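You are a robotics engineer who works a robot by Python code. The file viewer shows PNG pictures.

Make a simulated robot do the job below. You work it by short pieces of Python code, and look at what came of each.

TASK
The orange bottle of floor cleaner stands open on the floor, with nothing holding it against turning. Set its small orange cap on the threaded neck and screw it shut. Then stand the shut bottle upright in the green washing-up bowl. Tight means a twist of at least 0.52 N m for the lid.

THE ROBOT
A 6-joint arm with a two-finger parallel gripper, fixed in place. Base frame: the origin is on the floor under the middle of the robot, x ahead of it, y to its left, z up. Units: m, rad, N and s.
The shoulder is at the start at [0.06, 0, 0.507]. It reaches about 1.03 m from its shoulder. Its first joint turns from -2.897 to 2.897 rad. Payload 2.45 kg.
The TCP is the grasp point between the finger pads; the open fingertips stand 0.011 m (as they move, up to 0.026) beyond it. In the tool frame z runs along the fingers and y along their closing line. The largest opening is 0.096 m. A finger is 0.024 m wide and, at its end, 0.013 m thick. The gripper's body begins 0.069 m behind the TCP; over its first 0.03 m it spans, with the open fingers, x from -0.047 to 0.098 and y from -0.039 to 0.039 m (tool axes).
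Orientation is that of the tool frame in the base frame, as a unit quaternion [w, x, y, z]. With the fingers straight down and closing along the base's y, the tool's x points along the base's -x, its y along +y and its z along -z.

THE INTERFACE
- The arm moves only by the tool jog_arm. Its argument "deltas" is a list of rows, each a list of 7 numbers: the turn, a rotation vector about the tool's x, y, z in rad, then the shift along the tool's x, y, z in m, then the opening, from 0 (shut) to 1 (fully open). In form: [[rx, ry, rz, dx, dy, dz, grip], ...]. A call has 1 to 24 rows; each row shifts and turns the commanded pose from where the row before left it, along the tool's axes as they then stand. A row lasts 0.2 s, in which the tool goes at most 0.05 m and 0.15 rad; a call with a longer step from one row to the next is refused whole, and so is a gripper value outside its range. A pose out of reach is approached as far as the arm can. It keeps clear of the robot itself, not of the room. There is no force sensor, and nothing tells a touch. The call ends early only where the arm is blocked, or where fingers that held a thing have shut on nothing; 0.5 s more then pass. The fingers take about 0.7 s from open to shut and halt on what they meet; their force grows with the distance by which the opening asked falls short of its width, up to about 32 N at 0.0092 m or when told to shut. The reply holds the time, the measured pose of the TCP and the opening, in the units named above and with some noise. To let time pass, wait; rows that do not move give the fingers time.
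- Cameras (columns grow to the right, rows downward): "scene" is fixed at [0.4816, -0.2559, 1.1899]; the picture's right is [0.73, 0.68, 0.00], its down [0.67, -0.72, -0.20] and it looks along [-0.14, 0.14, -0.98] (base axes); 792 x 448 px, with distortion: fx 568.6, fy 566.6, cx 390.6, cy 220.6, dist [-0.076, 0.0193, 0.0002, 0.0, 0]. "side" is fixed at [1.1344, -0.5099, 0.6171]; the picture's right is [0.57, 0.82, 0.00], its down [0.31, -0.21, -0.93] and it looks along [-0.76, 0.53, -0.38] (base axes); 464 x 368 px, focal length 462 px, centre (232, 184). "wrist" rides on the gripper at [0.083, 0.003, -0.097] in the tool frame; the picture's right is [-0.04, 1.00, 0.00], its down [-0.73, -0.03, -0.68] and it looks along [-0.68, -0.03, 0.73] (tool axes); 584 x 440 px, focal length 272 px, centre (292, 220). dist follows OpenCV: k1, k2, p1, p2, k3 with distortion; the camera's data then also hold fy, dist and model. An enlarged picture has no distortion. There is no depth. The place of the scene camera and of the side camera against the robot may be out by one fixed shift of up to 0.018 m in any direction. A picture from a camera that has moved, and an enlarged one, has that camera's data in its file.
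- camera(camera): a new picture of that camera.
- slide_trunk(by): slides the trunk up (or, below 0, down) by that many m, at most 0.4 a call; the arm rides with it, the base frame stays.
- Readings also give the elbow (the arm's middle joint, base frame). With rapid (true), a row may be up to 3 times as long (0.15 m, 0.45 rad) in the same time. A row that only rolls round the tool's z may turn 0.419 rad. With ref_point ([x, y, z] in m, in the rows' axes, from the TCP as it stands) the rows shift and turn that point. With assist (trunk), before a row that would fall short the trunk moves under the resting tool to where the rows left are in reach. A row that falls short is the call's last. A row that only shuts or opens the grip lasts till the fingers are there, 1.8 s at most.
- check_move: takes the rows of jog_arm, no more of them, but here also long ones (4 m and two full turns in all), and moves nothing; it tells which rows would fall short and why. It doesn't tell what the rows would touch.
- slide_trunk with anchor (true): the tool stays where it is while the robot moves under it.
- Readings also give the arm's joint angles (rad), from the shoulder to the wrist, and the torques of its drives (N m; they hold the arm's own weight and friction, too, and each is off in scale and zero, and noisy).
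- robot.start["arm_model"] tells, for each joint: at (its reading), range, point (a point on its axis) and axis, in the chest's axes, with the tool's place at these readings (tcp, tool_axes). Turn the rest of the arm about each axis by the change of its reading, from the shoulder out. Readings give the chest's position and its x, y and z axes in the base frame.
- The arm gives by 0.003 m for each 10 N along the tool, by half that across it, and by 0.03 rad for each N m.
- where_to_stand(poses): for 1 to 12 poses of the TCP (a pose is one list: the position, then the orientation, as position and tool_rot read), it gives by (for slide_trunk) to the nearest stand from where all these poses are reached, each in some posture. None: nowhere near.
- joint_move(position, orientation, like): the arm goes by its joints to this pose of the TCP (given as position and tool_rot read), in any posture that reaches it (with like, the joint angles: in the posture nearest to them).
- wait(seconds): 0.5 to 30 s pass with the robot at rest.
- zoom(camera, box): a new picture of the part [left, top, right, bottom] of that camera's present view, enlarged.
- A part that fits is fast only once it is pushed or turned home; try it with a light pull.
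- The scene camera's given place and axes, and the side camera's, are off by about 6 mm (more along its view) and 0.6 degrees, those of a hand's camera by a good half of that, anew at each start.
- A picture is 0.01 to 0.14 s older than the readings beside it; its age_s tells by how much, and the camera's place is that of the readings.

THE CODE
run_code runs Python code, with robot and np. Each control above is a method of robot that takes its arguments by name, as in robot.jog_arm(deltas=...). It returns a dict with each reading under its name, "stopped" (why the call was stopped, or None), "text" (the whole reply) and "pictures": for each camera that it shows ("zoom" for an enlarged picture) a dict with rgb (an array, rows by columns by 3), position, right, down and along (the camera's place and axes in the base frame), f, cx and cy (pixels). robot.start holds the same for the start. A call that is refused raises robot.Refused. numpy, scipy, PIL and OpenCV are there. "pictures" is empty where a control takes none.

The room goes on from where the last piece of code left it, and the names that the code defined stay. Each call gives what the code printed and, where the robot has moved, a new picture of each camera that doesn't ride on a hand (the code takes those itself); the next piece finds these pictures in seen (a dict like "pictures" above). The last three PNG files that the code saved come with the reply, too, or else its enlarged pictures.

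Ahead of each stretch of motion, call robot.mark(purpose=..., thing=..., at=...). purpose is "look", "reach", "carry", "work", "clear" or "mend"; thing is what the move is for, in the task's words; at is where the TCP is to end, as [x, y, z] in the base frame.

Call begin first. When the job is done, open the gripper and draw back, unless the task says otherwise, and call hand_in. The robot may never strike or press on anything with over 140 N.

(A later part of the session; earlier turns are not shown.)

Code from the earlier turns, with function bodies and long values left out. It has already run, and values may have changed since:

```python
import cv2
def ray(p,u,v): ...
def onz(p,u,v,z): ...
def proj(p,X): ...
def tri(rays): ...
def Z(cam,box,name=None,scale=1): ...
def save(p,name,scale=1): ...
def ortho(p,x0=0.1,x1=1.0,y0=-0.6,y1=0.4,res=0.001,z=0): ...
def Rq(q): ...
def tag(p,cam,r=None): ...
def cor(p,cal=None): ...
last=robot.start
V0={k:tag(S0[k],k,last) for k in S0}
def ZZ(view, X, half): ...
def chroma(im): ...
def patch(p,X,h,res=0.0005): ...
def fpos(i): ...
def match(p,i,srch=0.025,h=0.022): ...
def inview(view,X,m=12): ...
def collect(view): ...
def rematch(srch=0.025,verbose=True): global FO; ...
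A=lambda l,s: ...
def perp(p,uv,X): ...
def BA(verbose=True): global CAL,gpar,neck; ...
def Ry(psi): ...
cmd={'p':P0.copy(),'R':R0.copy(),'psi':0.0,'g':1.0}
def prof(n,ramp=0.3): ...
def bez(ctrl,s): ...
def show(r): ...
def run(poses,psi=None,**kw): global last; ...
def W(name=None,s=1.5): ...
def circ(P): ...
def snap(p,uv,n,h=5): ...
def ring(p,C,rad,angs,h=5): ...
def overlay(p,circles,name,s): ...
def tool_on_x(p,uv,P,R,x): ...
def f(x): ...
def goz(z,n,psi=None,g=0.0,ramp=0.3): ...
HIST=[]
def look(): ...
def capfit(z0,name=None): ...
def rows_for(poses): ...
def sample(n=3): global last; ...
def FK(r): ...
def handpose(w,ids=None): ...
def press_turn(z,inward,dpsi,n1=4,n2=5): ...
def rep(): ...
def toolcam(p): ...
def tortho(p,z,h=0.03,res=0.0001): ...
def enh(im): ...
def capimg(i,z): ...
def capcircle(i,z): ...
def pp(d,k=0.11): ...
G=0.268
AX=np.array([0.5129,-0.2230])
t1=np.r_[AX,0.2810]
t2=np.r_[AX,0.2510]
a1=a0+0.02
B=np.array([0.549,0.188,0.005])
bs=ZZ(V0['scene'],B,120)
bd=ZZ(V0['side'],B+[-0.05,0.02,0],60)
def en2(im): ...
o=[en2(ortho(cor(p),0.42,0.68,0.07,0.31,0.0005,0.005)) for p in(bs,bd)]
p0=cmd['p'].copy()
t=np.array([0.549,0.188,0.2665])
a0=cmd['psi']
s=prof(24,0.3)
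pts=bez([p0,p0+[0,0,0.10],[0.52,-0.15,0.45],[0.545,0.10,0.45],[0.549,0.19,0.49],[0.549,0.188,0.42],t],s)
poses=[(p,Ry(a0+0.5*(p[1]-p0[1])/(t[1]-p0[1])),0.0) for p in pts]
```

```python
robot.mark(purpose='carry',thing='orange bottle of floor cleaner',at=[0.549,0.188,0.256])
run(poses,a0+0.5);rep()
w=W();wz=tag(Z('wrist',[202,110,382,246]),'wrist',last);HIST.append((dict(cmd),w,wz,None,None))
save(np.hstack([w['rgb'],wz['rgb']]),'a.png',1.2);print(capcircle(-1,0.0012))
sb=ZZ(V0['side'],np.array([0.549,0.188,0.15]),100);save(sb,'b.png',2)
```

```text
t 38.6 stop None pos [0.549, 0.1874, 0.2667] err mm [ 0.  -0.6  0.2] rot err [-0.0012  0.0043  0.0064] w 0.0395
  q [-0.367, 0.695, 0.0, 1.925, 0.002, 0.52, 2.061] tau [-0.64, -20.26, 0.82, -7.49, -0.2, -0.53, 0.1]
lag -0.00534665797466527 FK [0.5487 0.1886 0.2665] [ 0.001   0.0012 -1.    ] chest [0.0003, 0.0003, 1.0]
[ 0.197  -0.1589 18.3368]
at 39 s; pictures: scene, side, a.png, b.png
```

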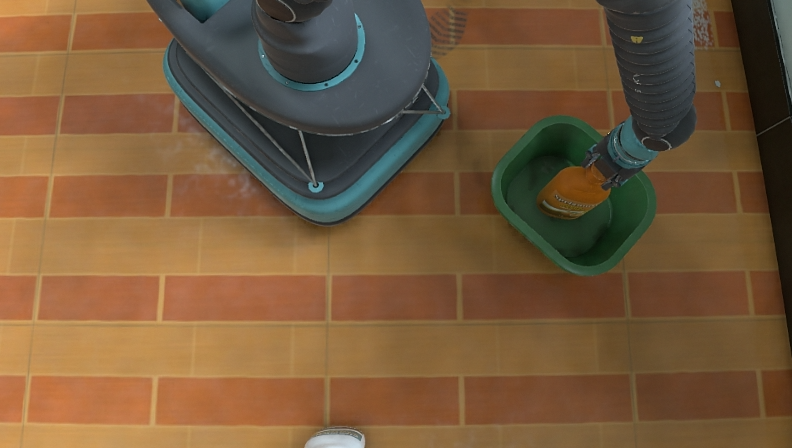

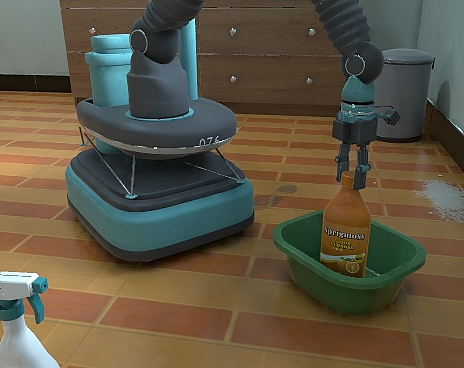

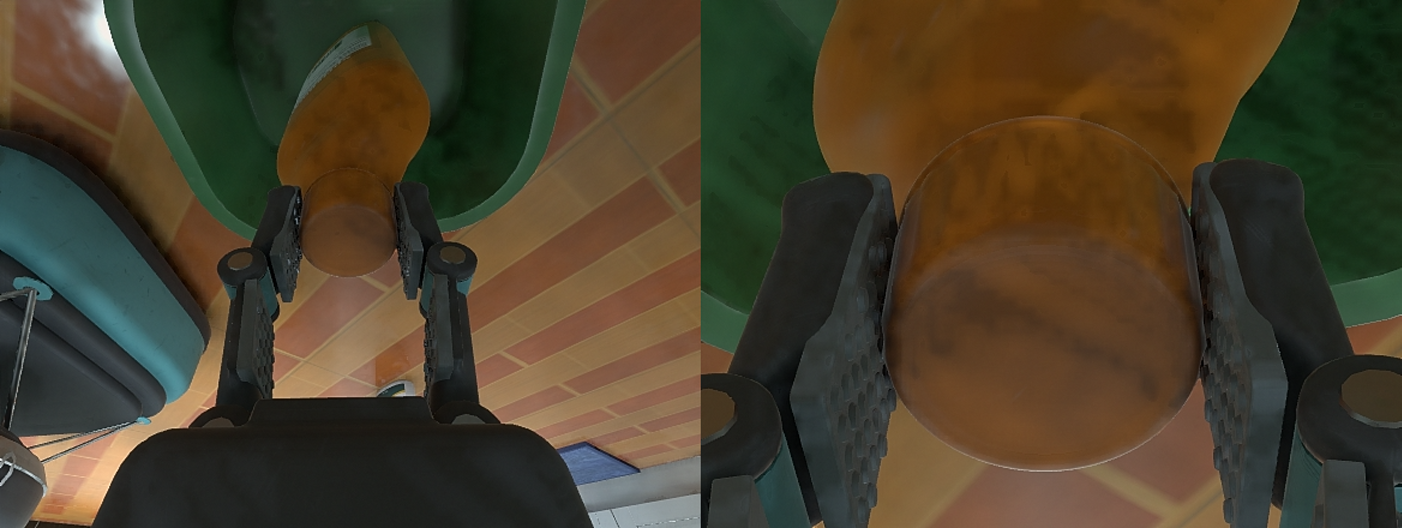

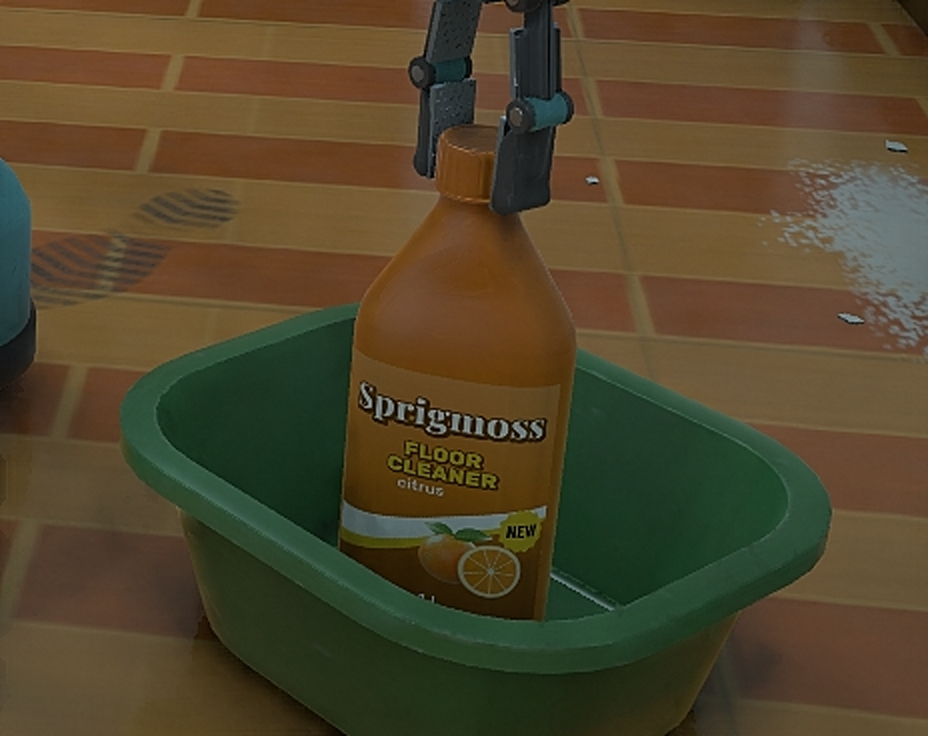

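```python
AX=np.array([0.549,0.188])
robot.mark(purpose='carry',thing='orange bottle of floor cleaner',at=[0.549,0.188,0.256])
goz(0.2540,4);rep()
```

```text
t 39.6 stop None pos [0.5496, 0.1878, 0.2548] err mm [ 0.6 -0.2  0.8] rot err [-0.0012  0.0043  0.0064] w 0.0395
  q [-0.367, 0.716, 0.0, 1.922, 0.0, 0.501, 2.061] tau [-0.44, -16.84, 2.46, -5.3, -0.17, -0.86, 0.04]
lag -0.0036110196153100738 FK [0.5494 0.1886 0.2564] [ 0.0025  0.0007 -1.    ] chest [0.0, 0.0002, 1.0]
at 40 s; pictures: scene, side
```

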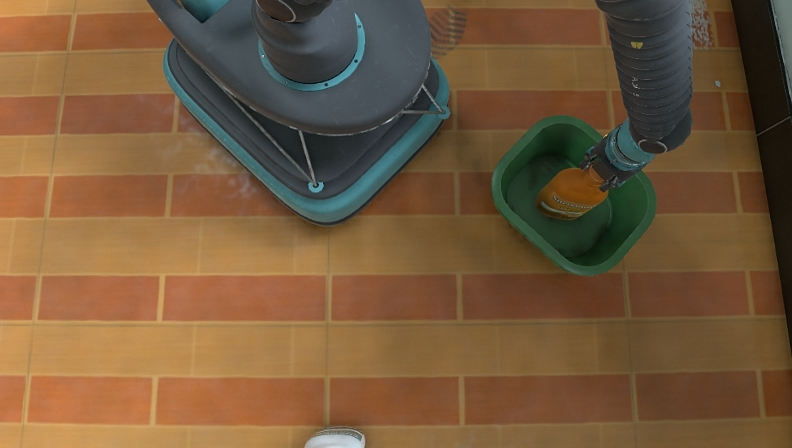

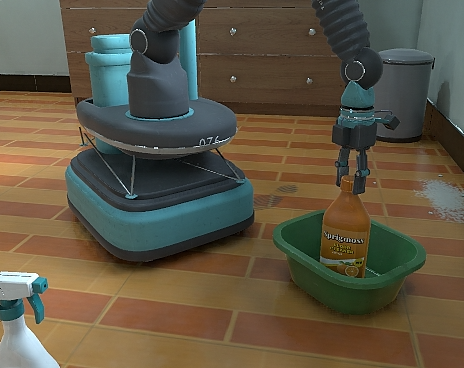

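```python
robot.mark(purpose='clear',thing='orange bottle of floor cleaner',at=[0.549,0.188,0.41])
p0=cmd['p'].copy();t=np.array([0.549,0.188,0.41]);R=cmd['R']
poses=[(p0,R,0.7)]+[(p0+(t-p0)*a,R,min(1.0,0.7+a)) for a in prof(7)]
run(poses)
w=W();wz=ZZ(w,np.array([0.549,0.188,0.2]),70);save(np.hstack([w['rgb'],wz['rgb']]),'a.png',1.2)
sb=ZZ(V0['side'],np.array([0.549,0.188,0.15]),100);sc=ZZ(V0['side'],np.array([0.549,0.188,0.235]),39);save(np.hstack([sb['rgb'],sc['rgb']]),'b.png',1.6)
overlay(sc,[(np.array([0.549,0.188,0.231]),0.0199,(0,255,255)),(np.array([0.549,0.188,0.2535]),0.0188,(255,255,255))],'c.png',2)
```

```text
t 42.3 stop None pos [0.5494, 0.188, 0.4114] err mm [0.4 0.  1.4] rot err [-0.004   0.0045  0.0064] w 0.0958
  q [-0.368, 0.447, 0.0, 1.876, 0.0, 0.817, 2.063] tau [-0.39, -15.65, 1.59, -9.08, -0.27, -0.35, 0.13]
at 42 s; pictures: scene, side, a.png, b.png, c.png
```

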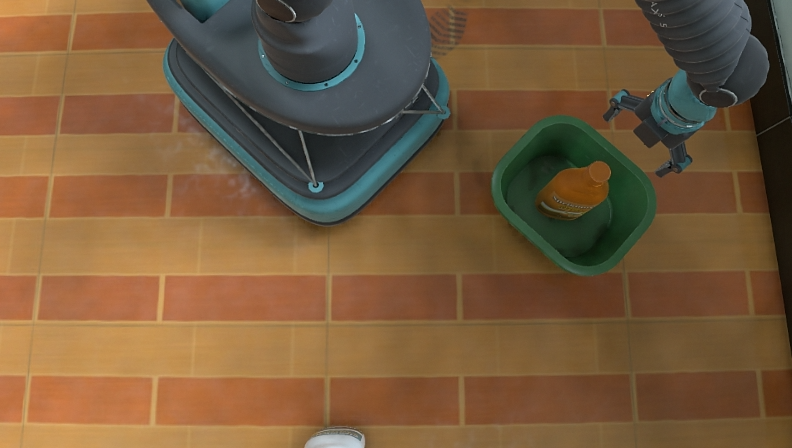

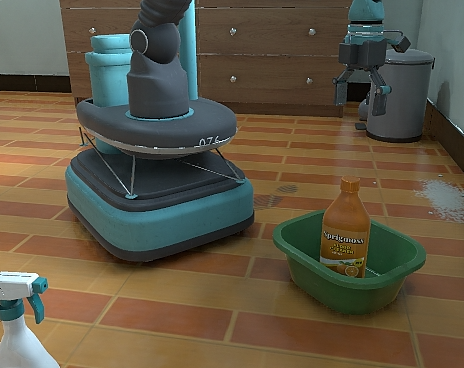

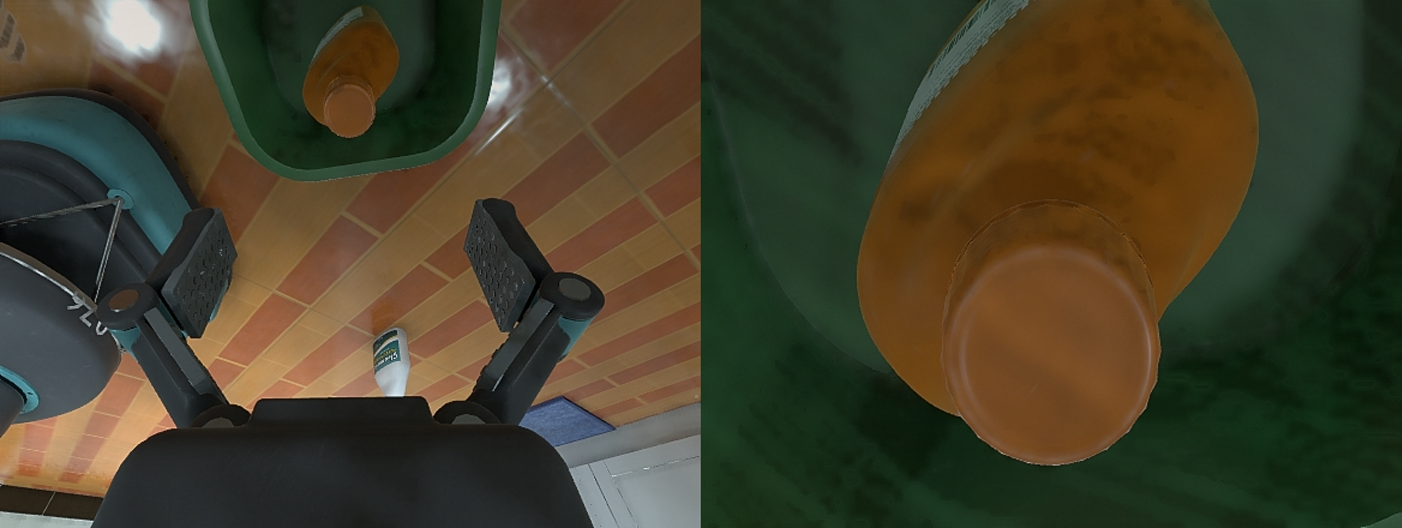

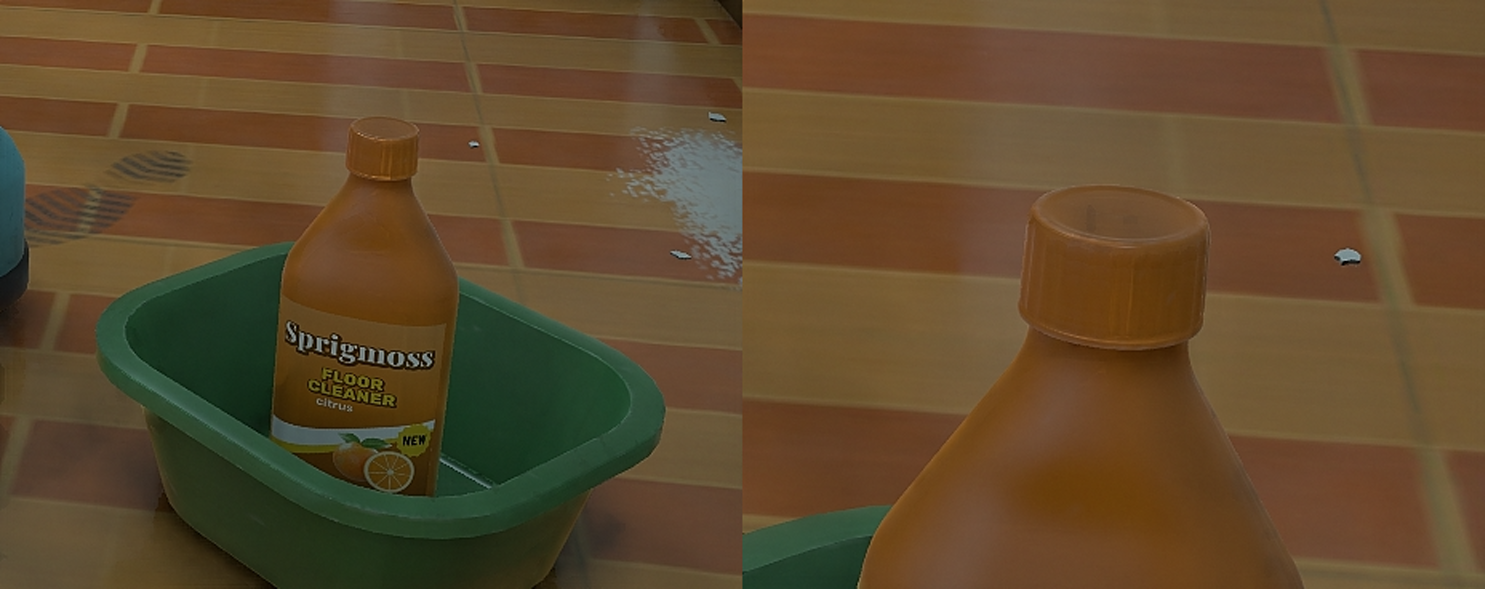

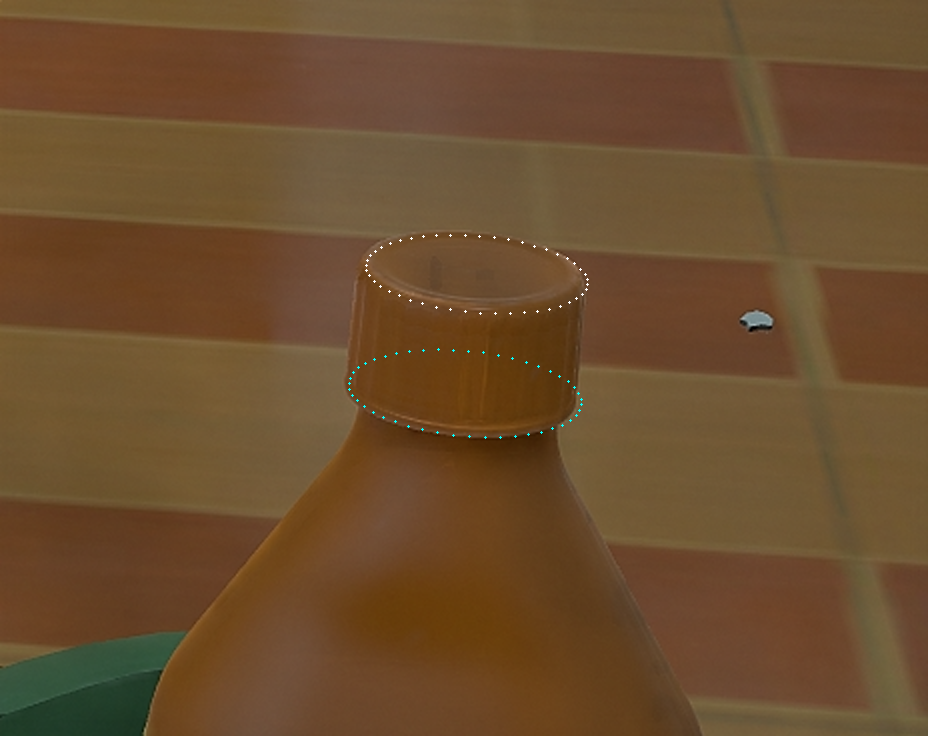

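Request:
hand_in()

```text
Handed in.
```

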